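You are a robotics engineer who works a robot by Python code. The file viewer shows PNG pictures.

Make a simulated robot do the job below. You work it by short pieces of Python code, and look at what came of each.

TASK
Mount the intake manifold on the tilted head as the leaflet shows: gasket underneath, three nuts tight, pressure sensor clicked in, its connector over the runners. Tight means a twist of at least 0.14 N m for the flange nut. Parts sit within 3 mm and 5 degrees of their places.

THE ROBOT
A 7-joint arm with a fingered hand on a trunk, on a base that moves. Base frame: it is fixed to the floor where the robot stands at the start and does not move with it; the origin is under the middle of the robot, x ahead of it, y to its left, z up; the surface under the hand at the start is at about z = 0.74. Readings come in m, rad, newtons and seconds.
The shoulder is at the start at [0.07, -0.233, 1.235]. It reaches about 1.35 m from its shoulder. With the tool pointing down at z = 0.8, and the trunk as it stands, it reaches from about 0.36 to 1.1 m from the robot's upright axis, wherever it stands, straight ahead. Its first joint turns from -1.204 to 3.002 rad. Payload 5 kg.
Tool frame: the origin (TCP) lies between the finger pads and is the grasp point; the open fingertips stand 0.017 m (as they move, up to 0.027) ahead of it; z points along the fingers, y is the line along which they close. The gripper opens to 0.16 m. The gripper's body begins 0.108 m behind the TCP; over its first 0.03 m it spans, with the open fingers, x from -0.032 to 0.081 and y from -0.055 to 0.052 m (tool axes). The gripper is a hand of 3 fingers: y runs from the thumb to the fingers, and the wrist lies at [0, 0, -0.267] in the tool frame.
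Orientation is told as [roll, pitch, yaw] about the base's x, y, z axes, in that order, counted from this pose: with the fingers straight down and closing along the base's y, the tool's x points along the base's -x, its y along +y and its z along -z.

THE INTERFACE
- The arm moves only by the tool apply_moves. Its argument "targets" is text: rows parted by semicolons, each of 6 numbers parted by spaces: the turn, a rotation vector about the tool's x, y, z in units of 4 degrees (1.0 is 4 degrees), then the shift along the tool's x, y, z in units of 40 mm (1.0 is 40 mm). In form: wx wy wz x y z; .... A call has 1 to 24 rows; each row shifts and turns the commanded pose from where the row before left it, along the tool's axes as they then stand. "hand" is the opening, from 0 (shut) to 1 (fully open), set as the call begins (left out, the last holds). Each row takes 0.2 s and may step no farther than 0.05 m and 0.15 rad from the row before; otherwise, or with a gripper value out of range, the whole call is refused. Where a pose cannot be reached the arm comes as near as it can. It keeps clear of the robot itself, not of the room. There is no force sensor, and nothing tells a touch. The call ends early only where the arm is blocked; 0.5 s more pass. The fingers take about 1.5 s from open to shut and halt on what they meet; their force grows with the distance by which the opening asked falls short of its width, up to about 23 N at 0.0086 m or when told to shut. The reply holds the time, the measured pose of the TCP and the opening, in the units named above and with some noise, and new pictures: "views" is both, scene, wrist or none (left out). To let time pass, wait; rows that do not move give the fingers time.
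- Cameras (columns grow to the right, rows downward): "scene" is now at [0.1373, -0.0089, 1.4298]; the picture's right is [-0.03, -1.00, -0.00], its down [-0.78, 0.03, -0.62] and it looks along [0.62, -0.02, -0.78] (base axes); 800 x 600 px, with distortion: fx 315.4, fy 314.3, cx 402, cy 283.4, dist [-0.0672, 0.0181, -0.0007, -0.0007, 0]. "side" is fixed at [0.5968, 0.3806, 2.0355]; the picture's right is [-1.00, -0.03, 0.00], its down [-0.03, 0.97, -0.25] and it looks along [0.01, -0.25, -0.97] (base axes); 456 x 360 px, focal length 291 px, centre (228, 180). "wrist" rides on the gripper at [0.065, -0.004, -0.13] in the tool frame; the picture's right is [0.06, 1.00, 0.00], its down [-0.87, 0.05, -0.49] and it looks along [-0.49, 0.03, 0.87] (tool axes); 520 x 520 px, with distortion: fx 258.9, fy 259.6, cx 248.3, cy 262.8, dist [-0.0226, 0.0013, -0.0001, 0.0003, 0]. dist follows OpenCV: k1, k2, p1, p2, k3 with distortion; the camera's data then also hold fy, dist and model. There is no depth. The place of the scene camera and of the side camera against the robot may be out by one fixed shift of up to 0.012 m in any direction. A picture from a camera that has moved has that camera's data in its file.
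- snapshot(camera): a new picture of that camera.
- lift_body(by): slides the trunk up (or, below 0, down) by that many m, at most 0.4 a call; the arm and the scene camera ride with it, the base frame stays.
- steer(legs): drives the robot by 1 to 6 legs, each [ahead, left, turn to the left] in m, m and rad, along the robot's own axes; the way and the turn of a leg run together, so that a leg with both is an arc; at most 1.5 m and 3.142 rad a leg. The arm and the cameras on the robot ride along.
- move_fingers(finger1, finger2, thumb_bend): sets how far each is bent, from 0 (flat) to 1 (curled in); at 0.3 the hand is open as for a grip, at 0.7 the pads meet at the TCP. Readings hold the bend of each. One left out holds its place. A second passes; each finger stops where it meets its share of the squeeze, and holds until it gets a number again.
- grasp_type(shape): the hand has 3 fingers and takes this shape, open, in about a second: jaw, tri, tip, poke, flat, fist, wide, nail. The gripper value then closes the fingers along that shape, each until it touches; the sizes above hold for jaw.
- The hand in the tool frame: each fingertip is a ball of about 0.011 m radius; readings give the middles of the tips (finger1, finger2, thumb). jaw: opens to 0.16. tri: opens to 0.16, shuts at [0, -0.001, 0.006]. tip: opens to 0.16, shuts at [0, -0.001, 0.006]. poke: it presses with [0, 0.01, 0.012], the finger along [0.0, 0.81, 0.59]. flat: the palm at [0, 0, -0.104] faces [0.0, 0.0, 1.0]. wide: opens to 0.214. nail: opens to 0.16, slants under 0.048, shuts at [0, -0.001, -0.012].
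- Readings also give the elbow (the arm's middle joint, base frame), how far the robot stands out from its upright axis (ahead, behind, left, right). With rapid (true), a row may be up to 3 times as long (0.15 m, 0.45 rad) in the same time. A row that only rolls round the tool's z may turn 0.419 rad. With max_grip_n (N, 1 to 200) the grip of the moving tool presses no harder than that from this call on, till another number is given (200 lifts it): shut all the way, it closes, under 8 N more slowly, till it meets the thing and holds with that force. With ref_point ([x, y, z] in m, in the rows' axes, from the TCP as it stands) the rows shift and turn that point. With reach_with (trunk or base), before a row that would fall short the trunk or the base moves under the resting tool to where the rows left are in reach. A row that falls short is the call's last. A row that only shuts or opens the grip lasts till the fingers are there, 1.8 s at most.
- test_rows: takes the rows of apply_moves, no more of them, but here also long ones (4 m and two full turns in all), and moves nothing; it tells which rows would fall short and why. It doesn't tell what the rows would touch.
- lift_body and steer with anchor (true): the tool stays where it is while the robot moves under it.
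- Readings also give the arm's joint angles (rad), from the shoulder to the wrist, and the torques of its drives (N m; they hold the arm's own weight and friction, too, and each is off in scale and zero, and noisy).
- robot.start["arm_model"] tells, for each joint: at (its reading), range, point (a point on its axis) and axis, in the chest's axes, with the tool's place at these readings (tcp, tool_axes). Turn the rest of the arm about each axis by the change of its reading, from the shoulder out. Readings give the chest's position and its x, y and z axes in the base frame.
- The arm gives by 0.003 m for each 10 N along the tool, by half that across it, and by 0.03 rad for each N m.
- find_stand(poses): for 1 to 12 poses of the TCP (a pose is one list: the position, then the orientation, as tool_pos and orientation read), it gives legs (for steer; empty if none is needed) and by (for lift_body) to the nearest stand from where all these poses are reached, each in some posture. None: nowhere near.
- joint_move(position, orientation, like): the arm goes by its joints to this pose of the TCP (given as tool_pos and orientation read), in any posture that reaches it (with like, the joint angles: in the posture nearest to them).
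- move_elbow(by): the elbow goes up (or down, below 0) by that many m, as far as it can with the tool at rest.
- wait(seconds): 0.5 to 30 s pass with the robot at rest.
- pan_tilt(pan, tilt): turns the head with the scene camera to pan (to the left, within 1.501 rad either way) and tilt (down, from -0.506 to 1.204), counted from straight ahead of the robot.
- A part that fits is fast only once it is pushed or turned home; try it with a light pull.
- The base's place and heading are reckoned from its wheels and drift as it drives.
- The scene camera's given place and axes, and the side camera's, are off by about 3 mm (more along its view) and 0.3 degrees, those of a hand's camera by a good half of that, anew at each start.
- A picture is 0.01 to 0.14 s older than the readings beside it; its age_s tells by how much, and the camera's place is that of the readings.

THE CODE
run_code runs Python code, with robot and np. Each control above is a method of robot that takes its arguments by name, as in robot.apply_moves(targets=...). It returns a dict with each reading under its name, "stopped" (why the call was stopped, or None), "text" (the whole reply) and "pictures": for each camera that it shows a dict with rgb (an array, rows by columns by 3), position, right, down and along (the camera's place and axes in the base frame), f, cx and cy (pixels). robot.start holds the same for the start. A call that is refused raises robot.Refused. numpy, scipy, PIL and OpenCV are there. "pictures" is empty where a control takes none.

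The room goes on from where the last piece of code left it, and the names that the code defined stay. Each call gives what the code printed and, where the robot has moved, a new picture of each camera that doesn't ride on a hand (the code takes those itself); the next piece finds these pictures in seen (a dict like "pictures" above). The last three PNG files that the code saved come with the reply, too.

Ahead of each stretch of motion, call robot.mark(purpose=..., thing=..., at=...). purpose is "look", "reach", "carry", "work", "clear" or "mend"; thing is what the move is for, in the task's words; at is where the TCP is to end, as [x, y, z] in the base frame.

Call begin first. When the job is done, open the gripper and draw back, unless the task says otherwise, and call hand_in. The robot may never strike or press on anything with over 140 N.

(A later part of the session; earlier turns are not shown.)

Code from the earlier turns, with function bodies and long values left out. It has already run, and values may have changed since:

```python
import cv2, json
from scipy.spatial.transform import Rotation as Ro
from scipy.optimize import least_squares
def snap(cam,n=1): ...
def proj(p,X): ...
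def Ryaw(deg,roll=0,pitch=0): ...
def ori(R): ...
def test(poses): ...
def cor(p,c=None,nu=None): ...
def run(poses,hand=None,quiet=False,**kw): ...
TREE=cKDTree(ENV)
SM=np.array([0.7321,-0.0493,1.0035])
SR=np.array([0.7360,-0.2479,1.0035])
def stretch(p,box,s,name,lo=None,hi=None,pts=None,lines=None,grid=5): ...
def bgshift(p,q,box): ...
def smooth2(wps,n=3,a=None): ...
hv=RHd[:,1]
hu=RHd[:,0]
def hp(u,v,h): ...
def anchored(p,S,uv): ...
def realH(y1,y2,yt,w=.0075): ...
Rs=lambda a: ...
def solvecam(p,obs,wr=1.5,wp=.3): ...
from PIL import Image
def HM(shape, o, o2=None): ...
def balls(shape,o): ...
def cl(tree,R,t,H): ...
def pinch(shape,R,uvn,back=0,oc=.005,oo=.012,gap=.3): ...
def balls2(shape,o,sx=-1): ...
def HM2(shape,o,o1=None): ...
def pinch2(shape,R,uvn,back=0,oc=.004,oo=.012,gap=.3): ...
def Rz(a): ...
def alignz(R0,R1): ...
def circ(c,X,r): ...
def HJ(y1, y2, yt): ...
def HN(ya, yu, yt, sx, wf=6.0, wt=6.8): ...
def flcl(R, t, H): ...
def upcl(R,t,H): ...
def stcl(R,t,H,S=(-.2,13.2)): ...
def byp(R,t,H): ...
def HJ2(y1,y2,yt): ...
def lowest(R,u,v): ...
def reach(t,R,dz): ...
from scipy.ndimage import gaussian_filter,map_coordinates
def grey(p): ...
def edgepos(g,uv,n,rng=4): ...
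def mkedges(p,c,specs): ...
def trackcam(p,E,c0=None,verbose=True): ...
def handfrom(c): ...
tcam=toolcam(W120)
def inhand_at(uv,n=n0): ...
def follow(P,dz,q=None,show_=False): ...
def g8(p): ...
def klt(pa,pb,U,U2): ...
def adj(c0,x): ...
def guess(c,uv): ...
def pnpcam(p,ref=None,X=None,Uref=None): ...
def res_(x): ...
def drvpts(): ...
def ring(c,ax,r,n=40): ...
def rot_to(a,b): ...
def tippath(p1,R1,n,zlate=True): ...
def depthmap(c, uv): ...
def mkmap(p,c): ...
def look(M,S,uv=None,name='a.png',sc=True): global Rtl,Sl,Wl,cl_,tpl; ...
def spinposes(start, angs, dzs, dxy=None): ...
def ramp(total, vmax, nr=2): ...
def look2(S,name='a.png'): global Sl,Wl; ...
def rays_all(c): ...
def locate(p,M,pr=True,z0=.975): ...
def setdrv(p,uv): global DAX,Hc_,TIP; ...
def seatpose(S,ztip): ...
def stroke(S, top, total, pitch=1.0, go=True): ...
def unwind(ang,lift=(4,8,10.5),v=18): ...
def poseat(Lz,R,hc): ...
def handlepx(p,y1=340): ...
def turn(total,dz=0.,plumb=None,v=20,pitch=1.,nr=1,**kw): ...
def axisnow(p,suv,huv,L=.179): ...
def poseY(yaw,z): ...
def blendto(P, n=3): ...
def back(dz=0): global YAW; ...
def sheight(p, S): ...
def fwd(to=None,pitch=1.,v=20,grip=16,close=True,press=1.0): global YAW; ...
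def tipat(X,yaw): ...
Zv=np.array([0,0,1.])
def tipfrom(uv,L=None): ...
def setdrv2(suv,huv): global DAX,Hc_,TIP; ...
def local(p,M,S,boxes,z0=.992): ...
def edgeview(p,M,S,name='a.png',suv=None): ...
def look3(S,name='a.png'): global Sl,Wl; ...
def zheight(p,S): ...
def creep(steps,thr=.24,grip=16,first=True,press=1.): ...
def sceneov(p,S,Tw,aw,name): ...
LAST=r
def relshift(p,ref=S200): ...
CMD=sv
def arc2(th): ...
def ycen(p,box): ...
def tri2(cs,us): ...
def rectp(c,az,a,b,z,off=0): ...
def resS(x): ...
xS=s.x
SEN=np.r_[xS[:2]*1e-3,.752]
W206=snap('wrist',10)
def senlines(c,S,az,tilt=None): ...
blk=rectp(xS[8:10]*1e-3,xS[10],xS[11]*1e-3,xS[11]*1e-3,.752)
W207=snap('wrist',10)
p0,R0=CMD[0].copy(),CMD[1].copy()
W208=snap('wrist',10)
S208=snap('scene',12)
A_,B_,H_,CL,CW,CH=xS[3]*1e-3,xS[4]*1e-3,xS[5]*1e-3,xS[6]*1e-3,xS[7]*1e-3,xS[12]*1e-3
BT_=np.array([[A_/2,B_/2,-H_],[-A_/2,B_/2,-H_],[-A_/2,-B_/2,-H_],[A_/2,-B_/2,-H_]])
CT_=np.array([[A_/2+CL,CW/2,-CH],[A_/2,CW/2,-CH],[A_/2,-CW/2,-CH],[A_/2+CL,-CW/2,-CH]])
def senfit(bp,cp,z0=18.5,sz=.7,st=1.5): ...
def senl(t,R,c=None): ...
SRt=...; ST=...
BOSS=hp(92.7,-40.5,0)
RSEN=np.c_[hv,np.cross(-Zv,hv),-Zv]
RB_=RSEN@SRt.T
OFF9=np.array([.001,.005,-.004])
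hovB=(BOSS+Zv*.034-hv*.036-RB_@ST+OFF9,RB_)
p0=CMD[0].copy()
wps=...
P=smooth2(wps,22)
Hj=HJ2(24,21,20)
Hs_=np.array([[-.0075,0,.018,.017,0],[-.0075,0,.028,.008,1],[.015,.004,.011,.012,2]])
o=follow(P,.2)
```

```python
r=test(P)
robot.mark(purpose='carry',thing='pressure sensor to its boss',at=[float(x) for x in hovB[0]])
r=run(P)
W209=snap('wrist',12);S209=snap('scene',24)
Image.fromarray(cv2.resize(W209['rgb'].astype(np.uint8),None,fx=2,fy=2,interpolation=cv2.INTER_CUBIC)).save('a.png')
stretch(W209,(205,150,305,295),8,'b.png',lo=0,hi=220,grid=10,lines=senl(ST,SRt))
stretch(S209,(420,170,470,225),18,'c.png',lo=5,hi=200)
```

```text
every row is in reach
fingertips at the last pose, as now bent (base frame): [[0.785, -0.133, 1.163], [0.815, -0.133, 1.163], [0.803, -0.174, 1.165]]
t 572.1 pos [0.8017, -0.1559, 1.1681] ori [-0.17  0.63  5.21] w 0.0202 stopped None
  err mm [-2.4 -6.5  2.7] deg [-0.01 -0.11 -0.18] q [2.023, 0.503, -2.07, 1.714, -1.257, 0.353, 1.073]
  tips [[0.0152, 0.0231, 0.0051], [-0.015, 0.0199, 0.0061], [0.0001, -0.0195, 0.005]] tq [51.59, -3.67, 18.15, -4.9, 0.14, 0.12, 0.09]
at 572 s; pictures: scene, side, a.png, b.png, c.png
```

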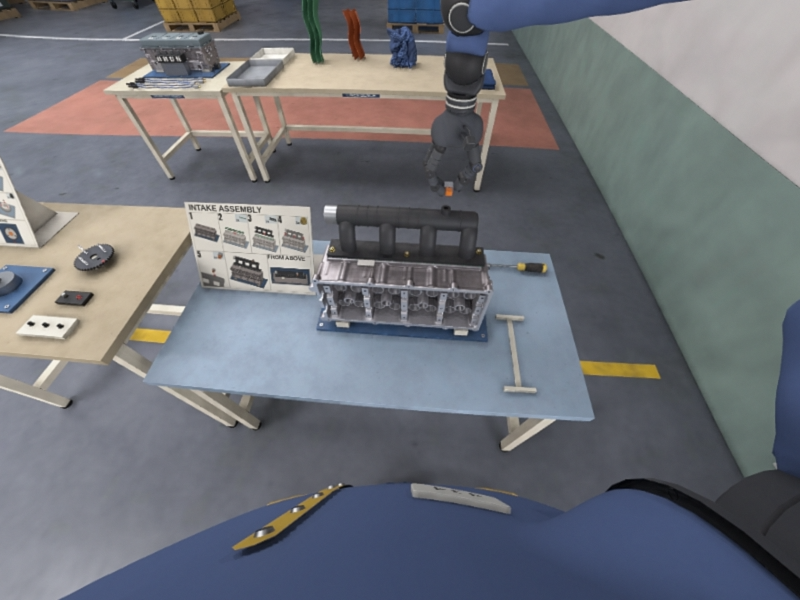

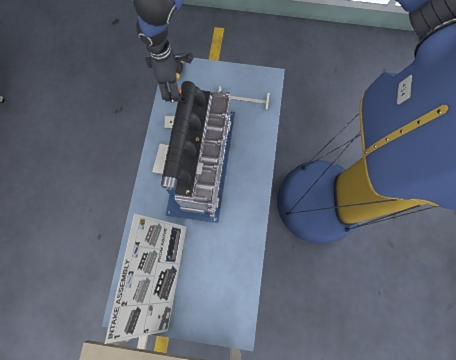

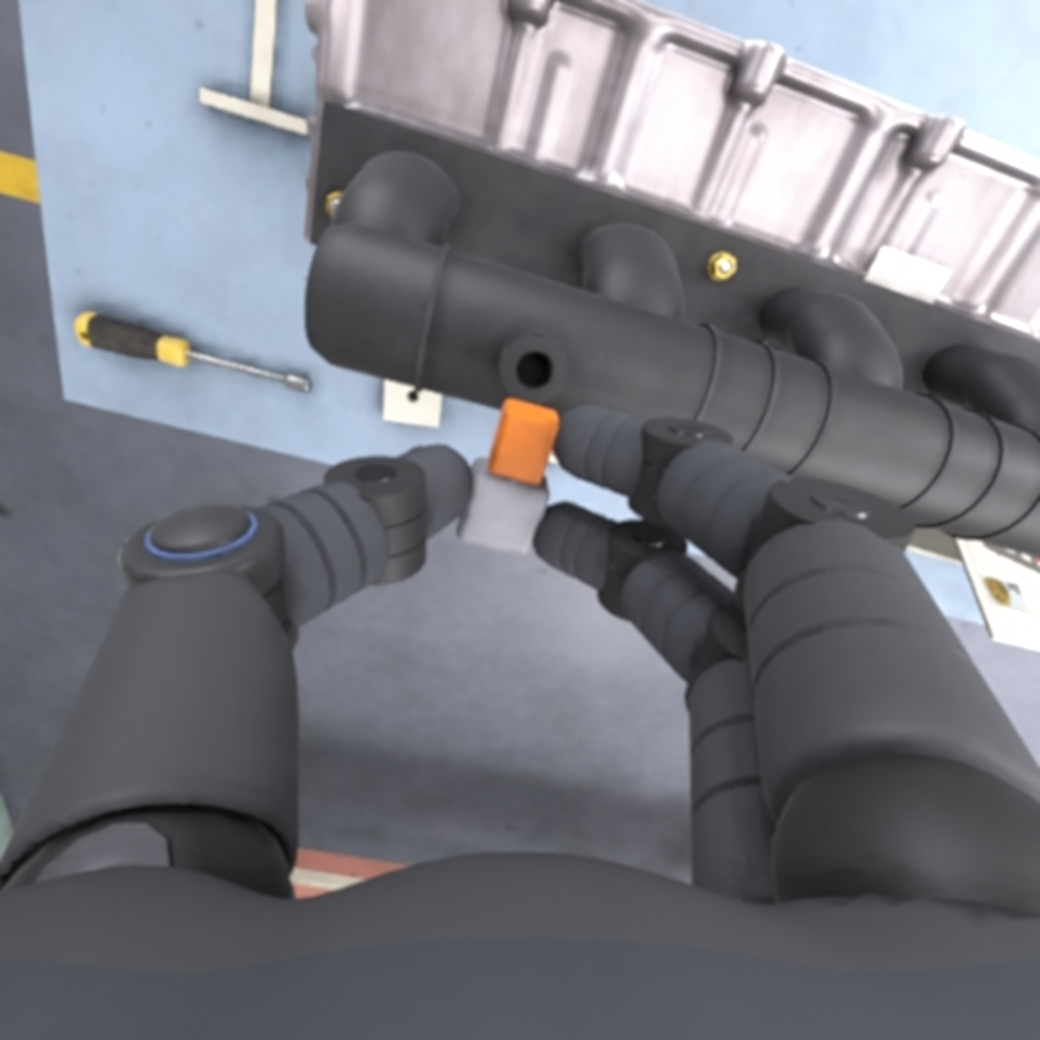

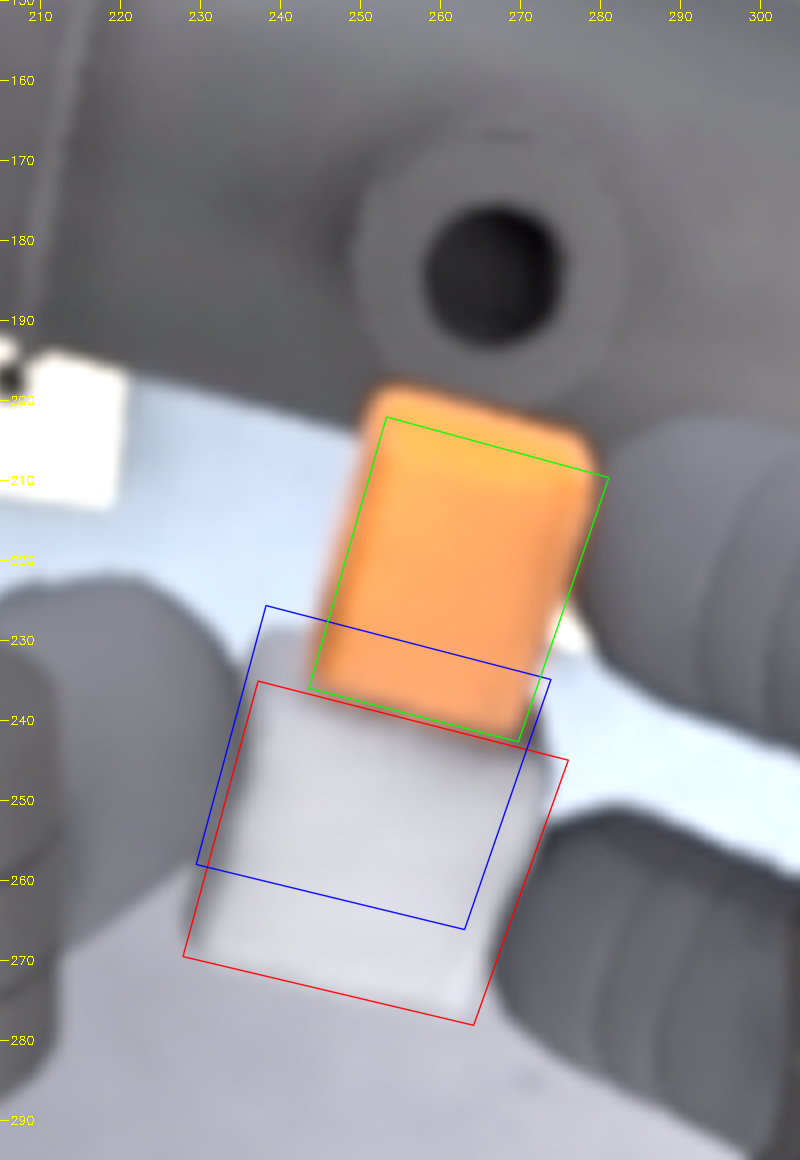

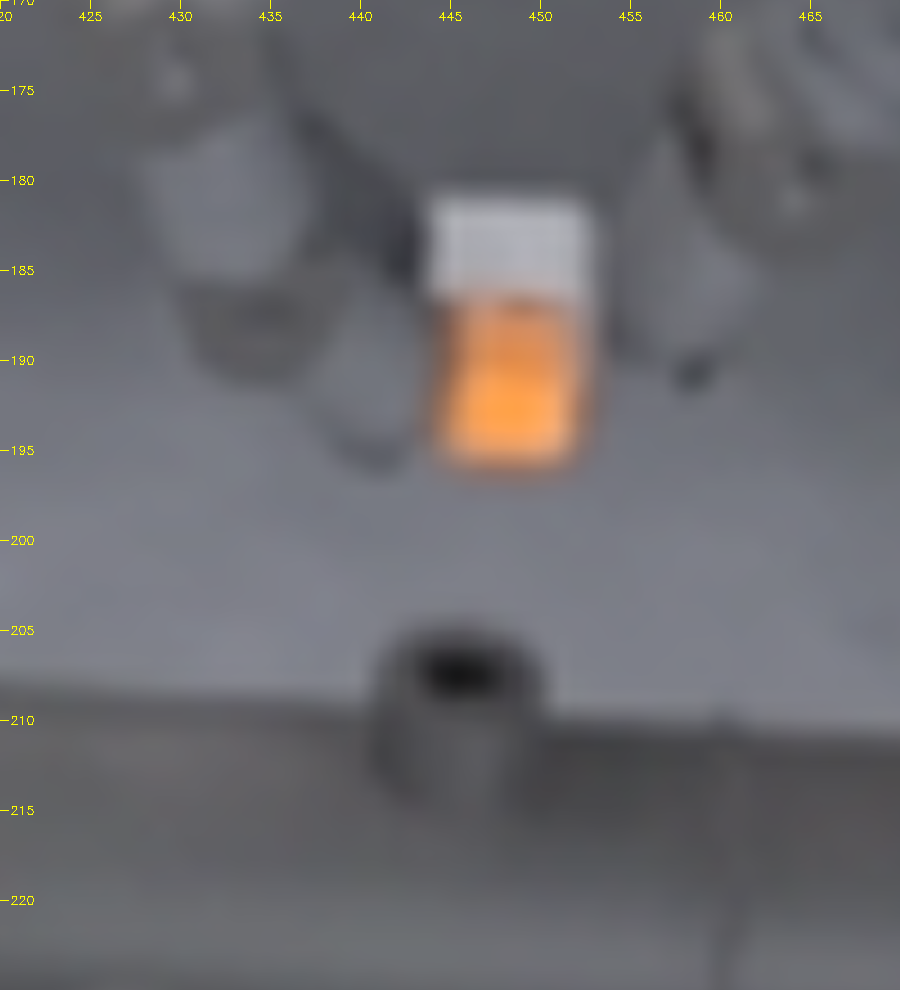

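```python
ST,SRt=senfit(np.array([(274.8,244.6),(264.2,278),(227.5,269.3),(236.8,235.3)]),np.array([(280.3,208.3),(269.8,243),(243,235.7),(252.5,201)]))
def darkc(p,c,r):
    g=p['rgb'].astype(float).mean(2);x0,y0=int(c[0])-r,int(c[1])-r;s=g[y0:y0+2*r+1,x0:x0+2*r+1];bg=np.median(np.r_[s[0],s[-1],s[:,0],s[:,-1]]);lo=s.min()
    w=np.clip((bg-s)/(bg-lo)*2.2-.45,0,1);yy,xx=np.mgrid[y0:y0+2*r+1,x0:x0+2*r+1];return np.array([(w*xx).sum(),(w*yy).sum()])/w.sum()+.5,2*np.sqrt(w.sum()/np.pi)
ub,db=darkc(W209,(266.6,184.7),12);us,_=darkc(S209,(445.6,207.4),3);print(ub,db,us)
c209,tpl,Rtl=anchored(W209,BOSS,ub);print(tpl,(CMD[0]-tpl)*1e3,'boss in tool',Rtl.T@(BOSS-tpl)*1e3)
print('stud M px predicted',proj(c209,SM),'R',proj(c209,SR))
cs=dict(cor(S209));sh=us-proj(cs,BOSS);print('scene shift',sh)
tw,Rw=tpl+Rtl@ST,Rtl@SRt
L=[(l+sh,col) for l,col in senl(tw,Rw,cs)]+[(proj(cs,np.vstack([CT_,CT_[:1]])*[1,1,1/CH*.002]@Rw.T+tw)+sh,(255,255,0)),(proj(cs,ring(BOSS,Zv,.0062))+sh,(255,0,255)),(proj(cs,ring(BOSS,Zv,.012))+sh,(255,0,255))]
stretch(S209,(430,175,465,218),22,'c.png',lo=5,hi=220,lines=L)
L=[(proj(c209,ring(BOSS,Zv,.0062)),(255,0,255)),(proj(c209,ring(BOSS,Zv,.012)),(255,0,255)),(proj(c209,ring(SM,Zv,.003)),(255,0,0)),(proj(c209,ring(SM-Zv*.008,Zv,.007)),(255,0,0))]
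stretch(W209,(240,115,380,210),9,'b.png',lo=0,hi=200,grid=10,lines=L)
u=proj(c209,np.r_[xS[8:10]*1e-3,.752]);stretch(W209,(int(u[0])-20,int(u[1])-20,int(u[0])+20,int(u[1])+20),20,'a.png',lo=0,hi=255,lines=[(proj(c209,ring(SEN,Zv,.006)),(255,0,0)),(proj(c209,np.vstack([blk,blk[:1]])),(255,0,255))])
```

```text
sensor in hand [-7.99  1.83 18.15 -0.3  -0.92 11.37] 0.49
[267.2742 184.9679] 17.93709615589714 [446.2335 208.0213]
[ 0.8002 -0.1566  1.1684] [ 3.9375  7.1809 -3.0684] boss in tool [23.5865 11.4081 51.6738]
stud M px predicted [361.9933 134.3558] R [167.8228 104.2761]
scene shift [ 1.0389 -0.1416]
at 572 s; pictures: c.png, b.png, a.png
```

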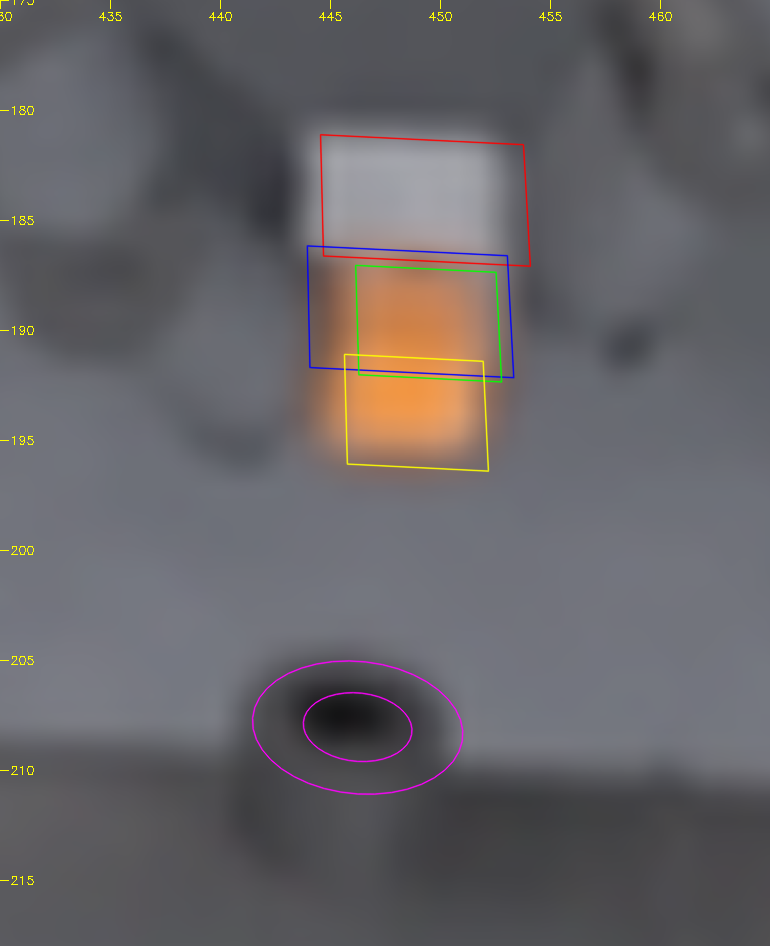

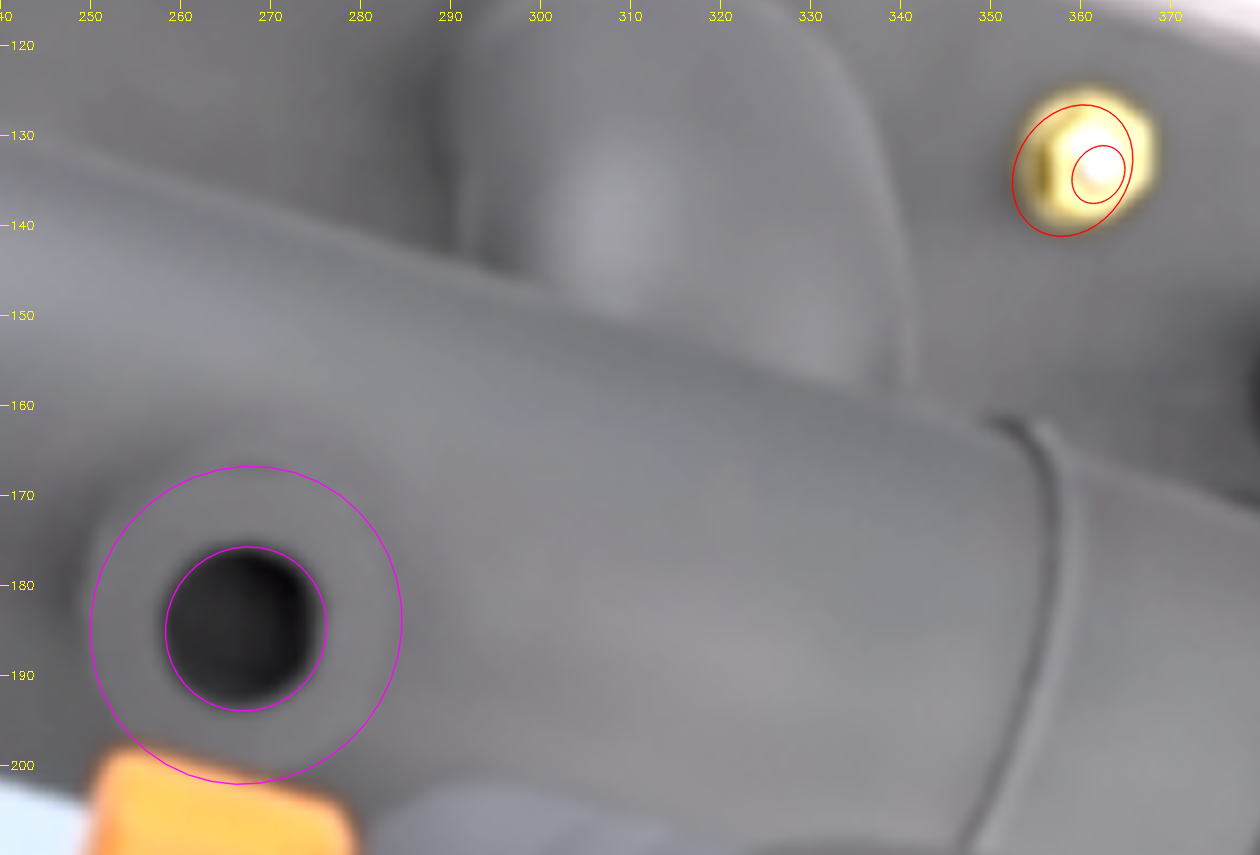

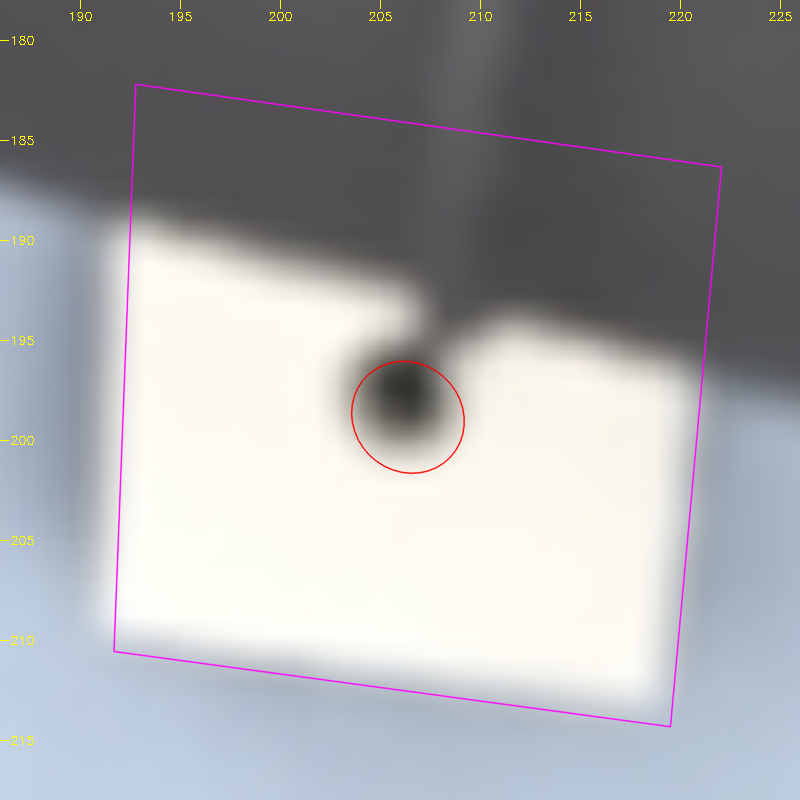

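```python
c209,tpl,Rtl=anchored(W209,BOSS,(266.7,184.55))
MB=mkmap(W209,c209);MB['c']=c209
k=~((MB['U'][:,0]>235)&(MB['U'][:,0]<295)&(MB['U'][:,1]>160))
for key in ('U','X','k'): MB[key]=MB[key][k]
print(np.bincount(MB['k']))
def senpose(h):
    Rg=RSEN@SRt.T;dR=Rg@Rtl.T;tpn=BOSS+Zv*h*1e-3-Rg@ST;return CMD[0]+tpn-tpl,dR@CMD[1]
a=senpose(17);print((a[0]-CMD[0])*1e3,np.degrees(ori(a[1])))
TIP=ST.copy()
robot.mark(purpose='carry',thing='pressure sensor to its boss',at=[float(x) for x in a[0]])
r=run(tippath(a[0],a[1],6))
def lookS(name='a.png'):
    global Wl,Sl,tpl,Rtl,cl_
    Wl=snap('wrist',10);Sl=snap('scene',20);cl_=locate(Wl,MB,z0=1.04);tpl,Rtl=handfrom(cl_)
    tw,Rw=tpl+Rtl@ST,Rtl@SRt
    print('cmd-true',((CMD[0]-tpl)*1e3).round(1),'sensor-boss (u,v,z)',(np.array([hu,hv,Zv])@(tw-BOSS)*1e3).round(2),'att',np.degrees(Ro.from_matrix(RSEN.T@Rw).as_rotvec()).round(2))
    a=stretch(Wl,(205,185,305,295),7,None,lo=0,hi=240,grid=10,lines=senl(ST,SRt)+[(proj(cl_,ring(BOSS,Zv,.012)),(255,0,255))])
    cs=dict(cor(S209));sh=us-.5-proj(cs,BOSS)+bgshift(S209,Sl,(345,205,425,250))[0]
    L=[(l+sh,col) for l,col in senl(tw,Rw,cs)]+[(proj(cs,np.vstack([CT_,CT_[:1]])*[1,1,1/CH*.002]@Rw.T+tw)+sh,(255,255,0)),(proj(cs,ring(BOSS,Zv,.012))+sh,(255,0,255))]
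    b=stretch(Sl,(432,185,460,220),22,None,lo=5,hi=220,lines=L)
    Image.fromarray(np.hstack([a,b])).save(name);return Wl
W210=lookS();S210=Sl
```

```text
[ 6 11 80 25  8]
[-32.8534   6.051  -16.1511] [-0.1472  1.0157  4.9719]
t 573.6 pos [0.7697, -0.1495, 1.1524] ori [-0.06  0.57  4.93] w 0.0202 stopped None
  err mm [-1.5 -6.2  3.2] deg [ 0.13 -0.43 -0.05] q [2.005, 0.527, -2.051, 1.801, -1.251, 0.309, 1.147]
  tips [[0.0152, 0.0231, 0.0051], [-0.015, 0.0199, 0.0061], [0.0001, -0.0195, 0.005]] tq [50.67, -3.14, 18.49, -4.46, 0.14, 0.25, 0.03]
pnp [-0.64 -0.02 -0.3   0.02  0.14  0.07] 77 0.246 [ 1  4 56 13  3]
cmd-true [ 3.6  6.8 -2.2] sensor-boss (u,v,z) [ 0.04 -0.16 16.2 ] att [-0.13 -0.18  0.05]
at 574 s; pictures: scene, side, a.png
```

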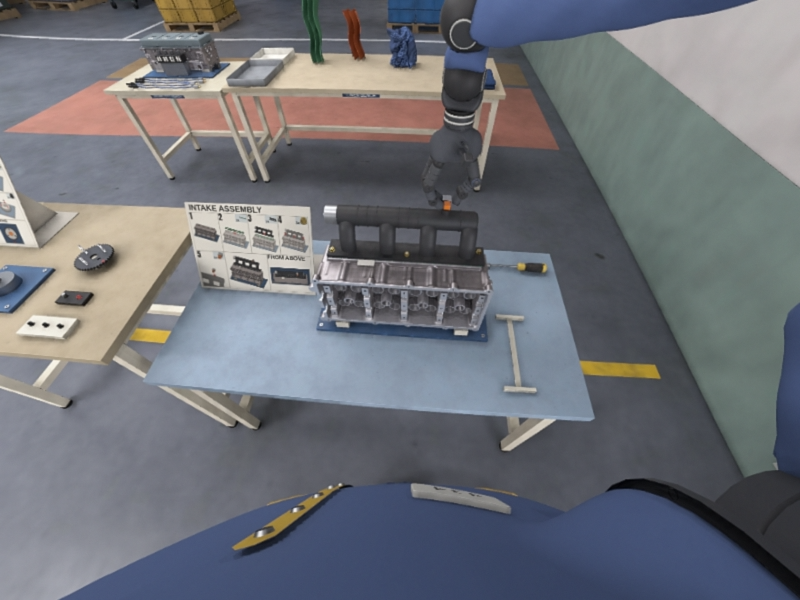

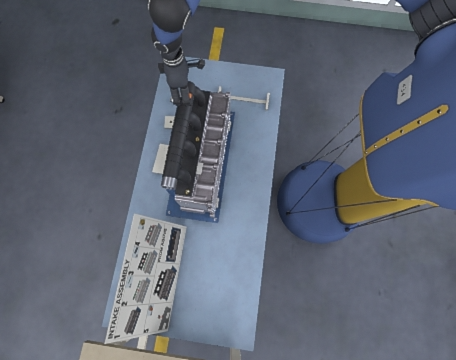

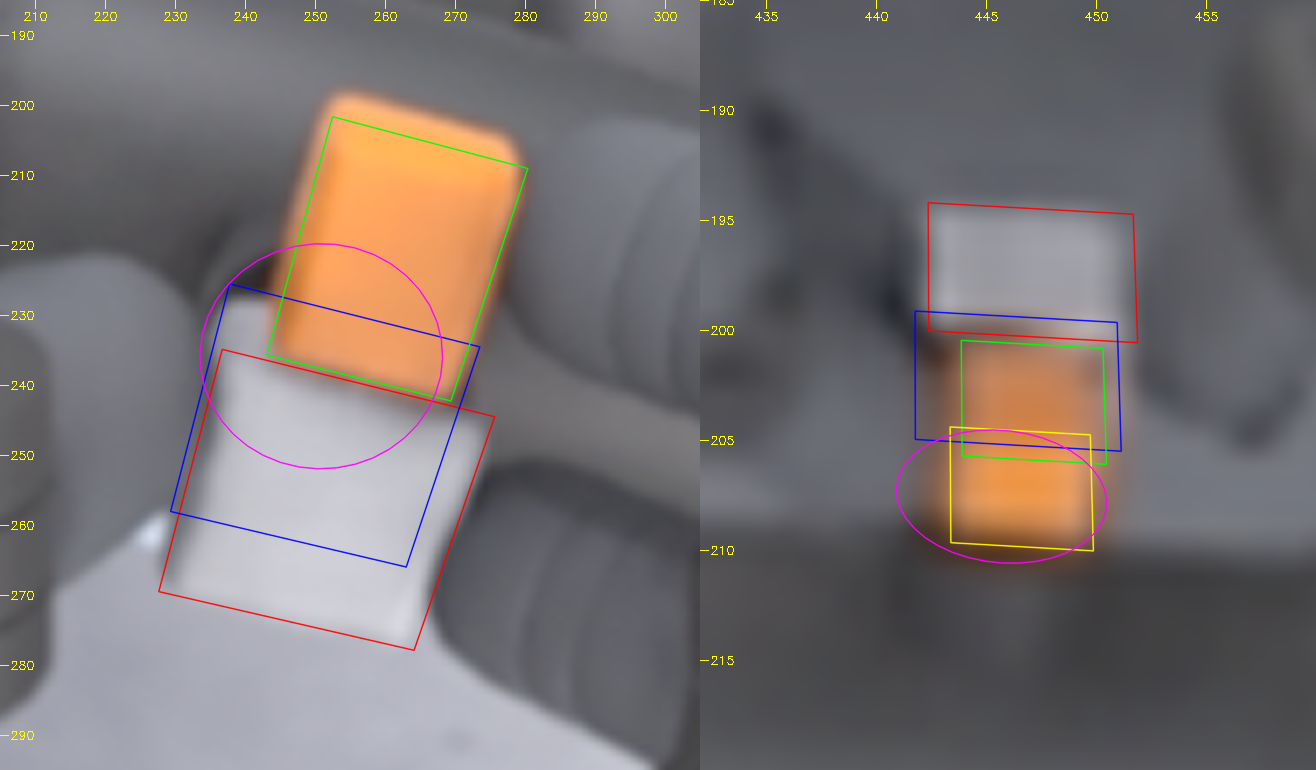

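```python
p0,R0=CMD[0].copy(),CMD[1].copy()
robot.mark(purpose='work',thing='pressure sensor into its boss',at=[float(x) for x in p0-Zv*.017])
r=run([(p0-Zv*z*1e-3,R0) for z in (2,4.5,7,9,10)])
W211=lookS();S211=Sl
```

```text
t 574.9 pos [0.7693, -0.1486, 1.1445] ori [-0.06  0.57  4.93] w 0.0188 stopped None
  err mm [-1.9 -5.3  5.3] deg [ 0.13 -0.43 -0.05] q [2.002, 0.524, -2.061, 1.799, -1.237, 0.305, 1.148]
  tips [[0.0151, 0.0231, 0.0057], [-0.0144, 0.0192, 0.0063], [0.0001, -0.0184, 0.0039]] tq [46.75, -3.28, 15.79, -4.63, 0.46, -0.27, -0.01]
pnp [ 0.22  1.14  1.21 -0.03  0.09  0.05] 71 0.25 [ 1  4 51 12  3]
cmd-true [ 3.8  6.3 -5.5] sensor-boss (u,v,z) [-0.43  0.09  9.44] att [-0.12 -0.12  0.02]
at 575 s; pictures: scene, side, a.png
```

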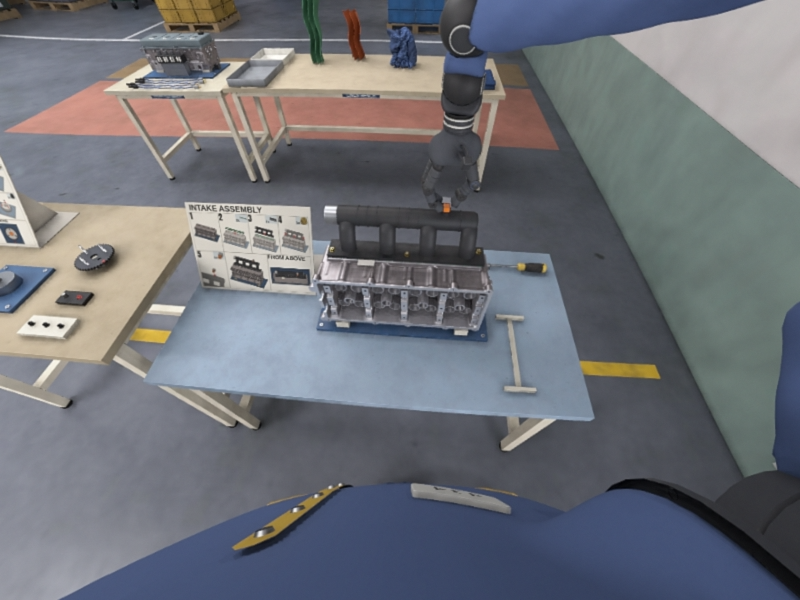

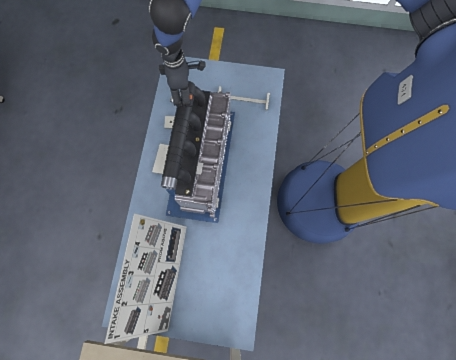

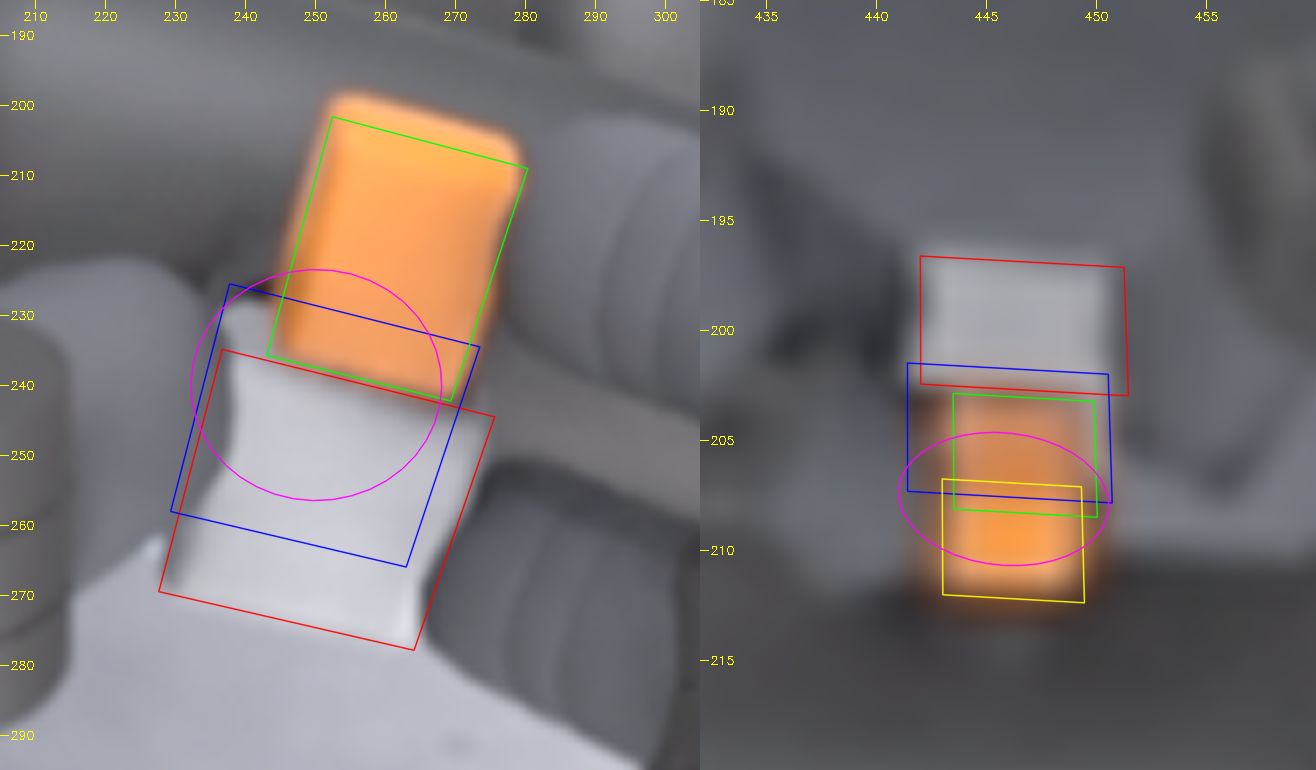

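```python
p0,R0=CMD[0].copy(),CMD[1].copy()
ce=p0+hu*.0004+hv*.0004+Zv*.0008
P=[(ce,R0)]+[(ce+(hv*np.cos(t)+hu*np.sin(t))*r_*1e-3,R0) for t,r_ in zip(np.radians([0,60,120,180,240,300,360]),[.6,.7,.75,.8,.8,.8,.8])]+[(ce,R0)]
r=run(P)
W212=lookS();S212=Sl
```

```text
t 577.1 pos [0.7684, -0.1491, 1.1433] ori [-0.11  0.69  4.81] w 0.017 stopped None
  err mm [-2.4 -5.4  3.3] deg [ 0.06 -0.32 -0.16] q [2.0, 0.525, -2.061, 1.801, -1.237, 0.302, 1.15]
  tips [[0.0148, 0.0193, 0.0049], [-0.0147, 0.0173, 0.0066], [0.0005, -0.0172, 0.0037]] tq [49.91, -3.76, 18.12, -4.84, 0.02, 0.15, 0.05]
pnp [-1.25 -0.12 -0.31  0.15  0.07  0.1 ] 72 0.22799999999999998 [ 2  4 51 12  3]
cmd-true [ 3.3  6.5 -2.8] sensor-boss (u,v,z) [ 0.12 -0.02  7.53] att [-0.14 -0.12  0.07]
at 577 s; pictures: scene, side, a.png
```

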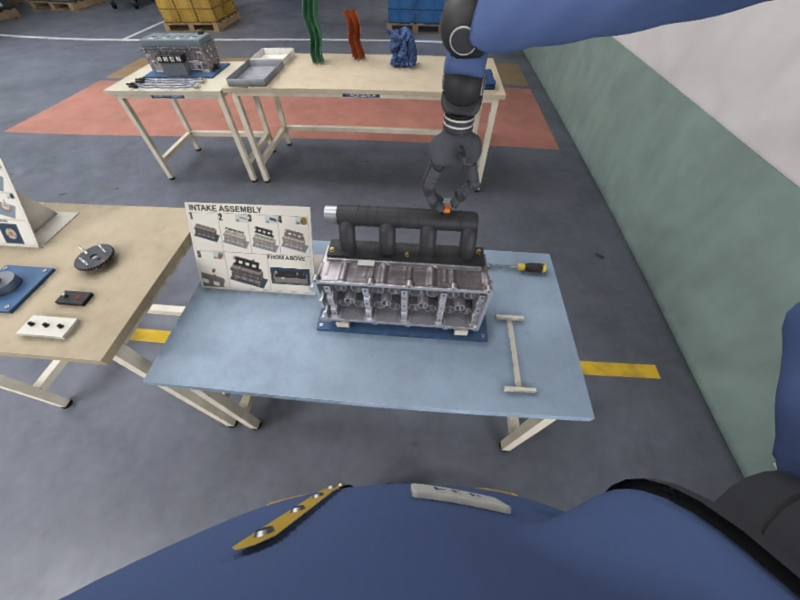

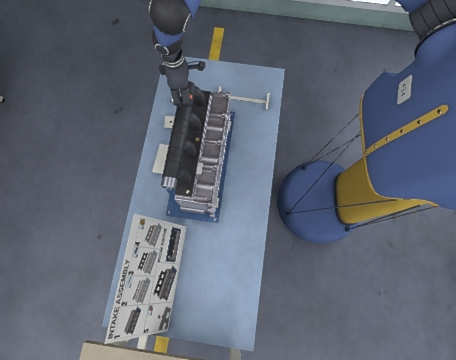

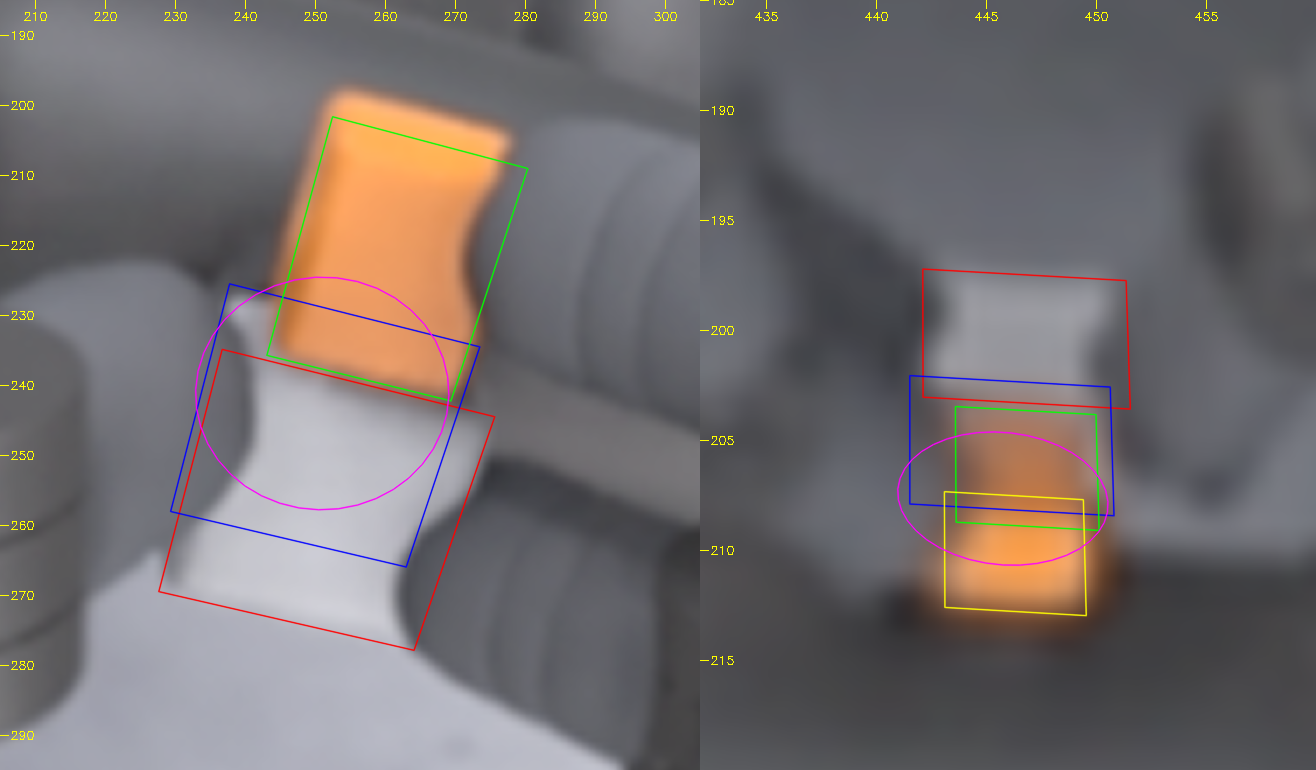

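```python
p0,R0=CMD[0].copy(),CMD[1].copy()
r=run([(p0-Zv*z*1e-3,R0) for z in (1.5,3.5,5.5,7,8)])
W213=lookS();S213=Sl
```

```text
t 578.3 pos [0.769, -0.1483, 1.1374] ori [-0.11  0.69  4.81] w 0.0176 stopped None
  err mm [-1.8 -4.6  5.4] deg [ 0.06 -0.32 -0.16] q [1.99, 0.525, -2.061, 1.801, -1.234, 0.293, 1.15]
  tips [[0.0148, 0.0193, 0.0049], [-0.0143, 0.0173, 0.0053], [-0.0008, -0.0156, 0.004]] tq [48.18, -3.94, 16.99, -4.51, 0.46, -0.16, 0.09]
pnp [-1.09  0.56  0.53  0.1   0.16  0.02] 72 0.272 [ 2  4 51 12  3]
cmd-true [ 3.7  6.  -4.2] sensor-boss (u,v,z) [-0.34  0.44  0.99] att [-0.11 -0.14  0.06]
at 578 s; pictures: scene, side, a.png
```

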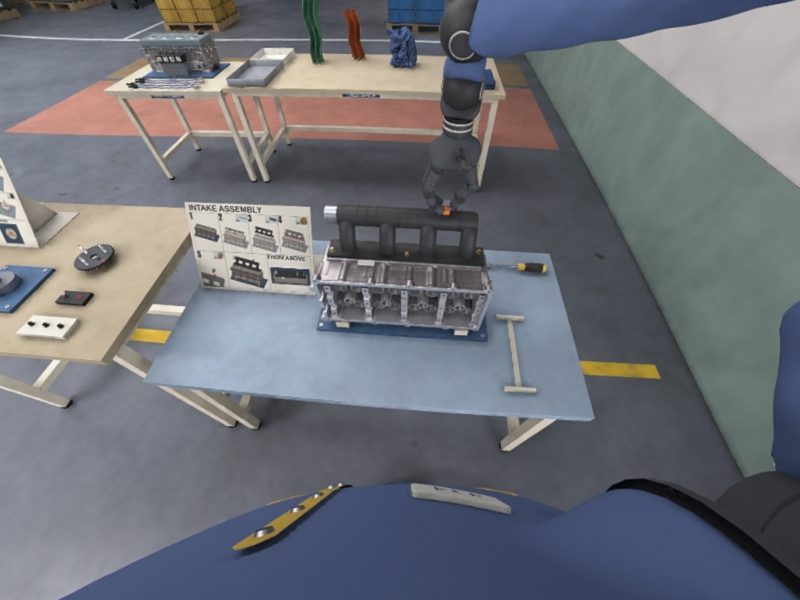

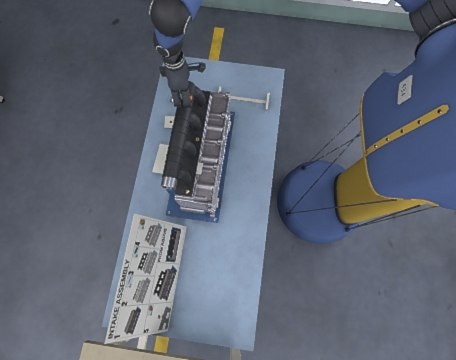

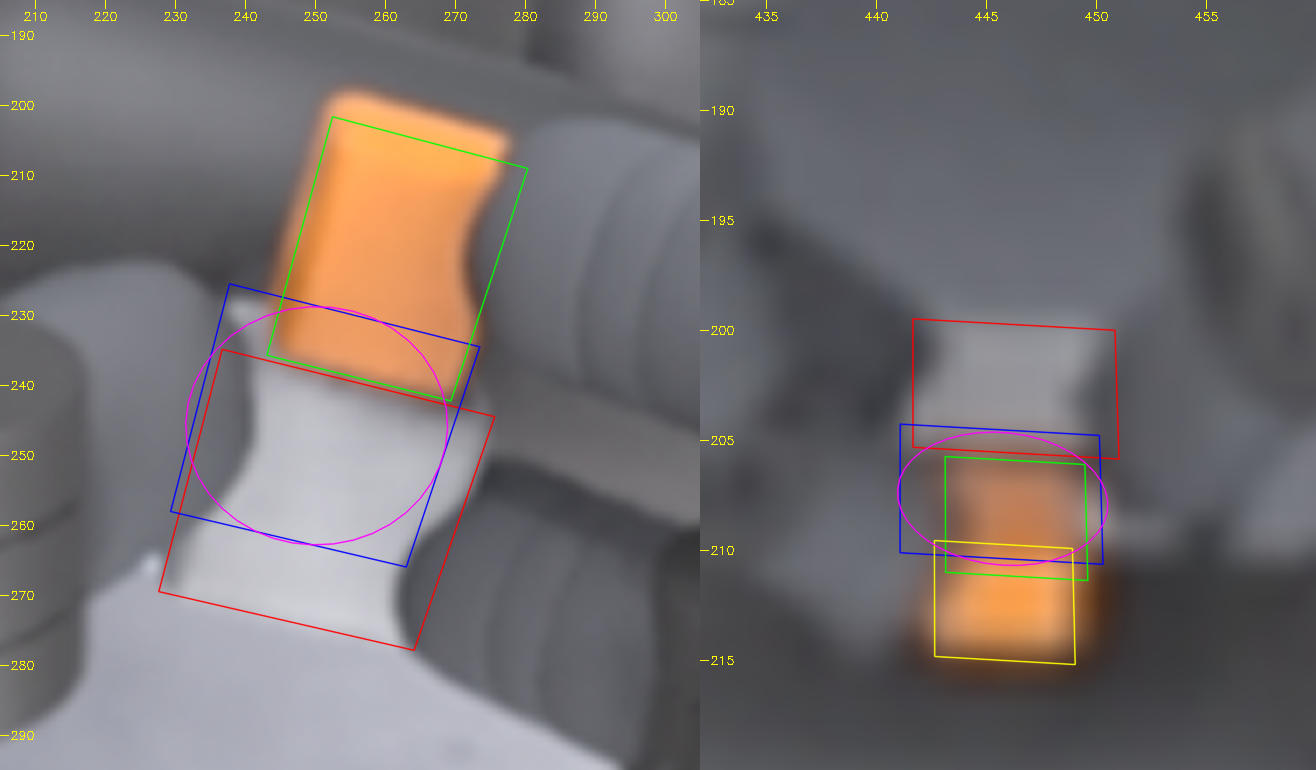

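```python
p0,R0=CMD[0].copy(),CMD[1].copy()
r=run([(p0-Zv*z*1e-3,R0) for z in (.8,2,3.2,4.2)],hand=0,max_grip_n=12)
W214=lookS();S214=Sl
```

```text
t 579.3 pos [0.7691, -0.1493, 1.1355] ori [0.   0.57 4.81] w 0.0162 stopped None
  err mm [-1.7 -5.6  7.7] deg [ 0.18 -0.43 -0.16] q [1.988, 0.527, -2.061, 1.801, -1.232, 0.29, 1.15]
  tips [[0.0148, 0.0193, 0.0049], [-0.0143, 0.0173, 0.0053], [-0.0008, -0.0156, 0.004]] tq [44.09, -3.09, 14.54, -4.54, 0.49, -0.41, 0.07]
pnp [-0.81  2.17 -0.66 -0.08  0.1   0.07] 72 0.264 [ 1  4 51 13  3]
cmd-true [ 4.2  6.3 -6.8] sensor-boss (u,v,z) [-0.06  0.87 -0.59] att [-0.16 -0.23  0.08]
at 579 s; pictures: scene, side, a.png
```

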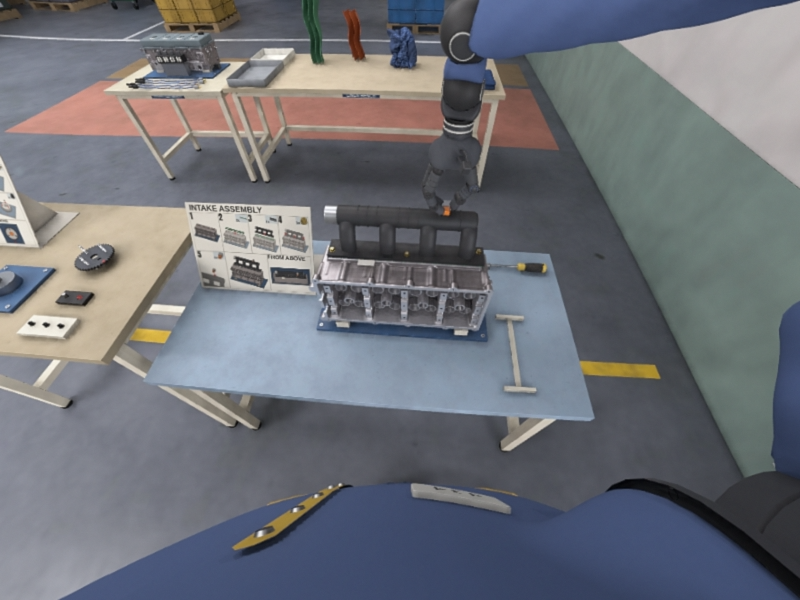

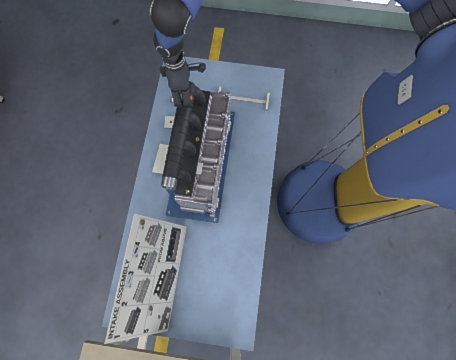

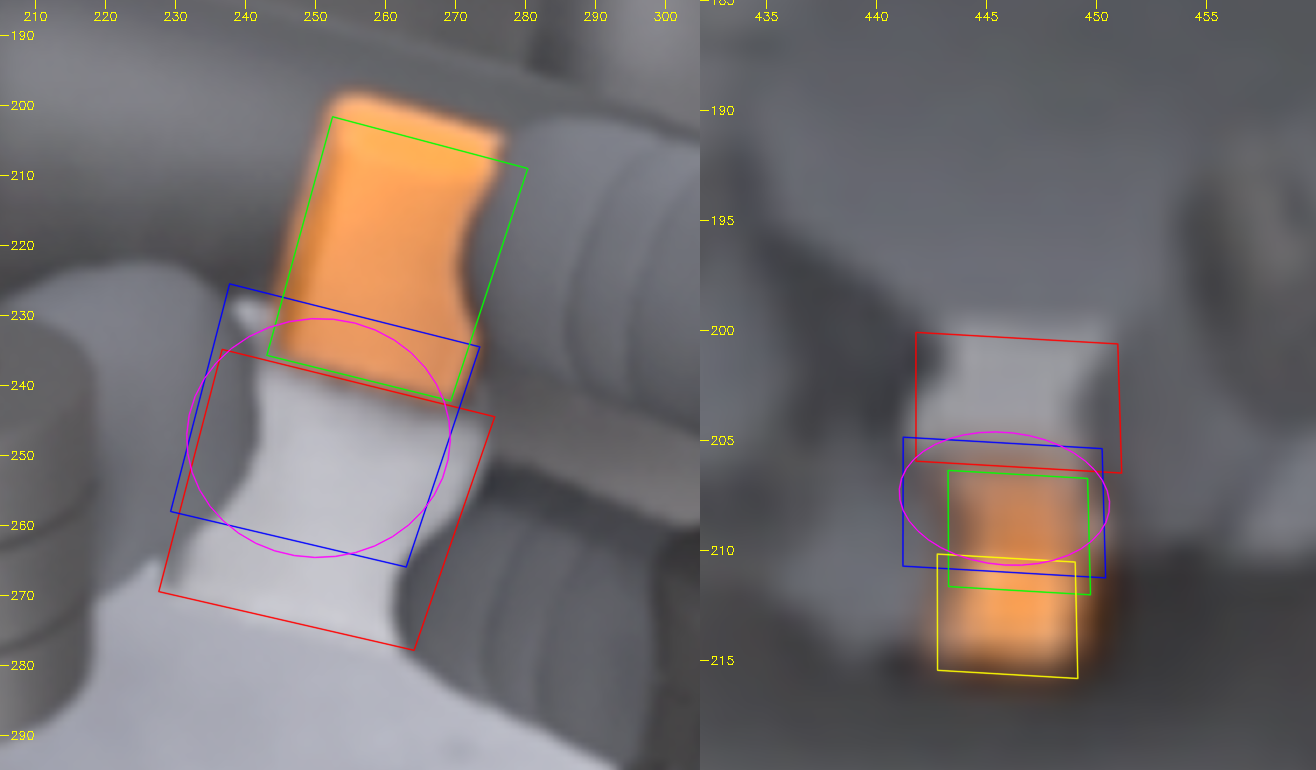

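```python
def oedge(p):
    sh=bgshift(S209,p,(345,205,425,250))[0];rgb=p['rgb'].astype(float);ys=np.arange(205,222,.02)
    v=np.mean([map_coordinates(rgb[...,0],[ys+sh[1],np.full(len(ys),x+sh[0])],order=3) for x in (445.3,446.3,447.3)],0)
    i=v.argmax();mid=(v[i]+v[-1])/2;return round(ys[i+np.argmax(v[i:]<mid)],2)
print([oedge(p) for p in (S210,S211,S212,S213,S214)])
p0,R0=CMD[0].copy(),CMD[1].copy()
r=run([(p0-Zv*z*1e-3,R0) for z in (1.2,2.6,3.6)])
W215=lookS();S215=Sl;print(oedge(S215))
```

```text
[np.float64(209.06), np.float64(211.5), np.float64(212.28), np.float64(214.18), np.float64(214.52)]
t 580.1 pos [0.7689, -0.1499, 1.1335] ori [0.   0.57 4.81] w 0.0164 stopped None
  err mm [-1.9 -6.2  9.3] deg [ 0.18 -0.43 -0.16] q [1.984, 0.525, -2.061, 1.799, -1.23, 0.286, 1.15]
  tips [[0.0148, 0.0193, 0.0049], [-0.0147, 0.0164, 0.0048], [-0.0008, -0.0156, 0.004]] tq [42.24, -3.67, 12.98, -3.81, 0.61, -0.61, 0.09]
pnp [ 0.53  0.7  -0.66 -0.02  0.23  0.21] 72 0.268 [ 2  4 51 12  3]
cmd-true [ 3.4  6.2 -8.2] sensor-boss (u,v,z) [-0.16  0.03 -2.82] att [-0.13 -0.2   0.06]
214.54
at 580 s; pictures: scene, side, a.png
```

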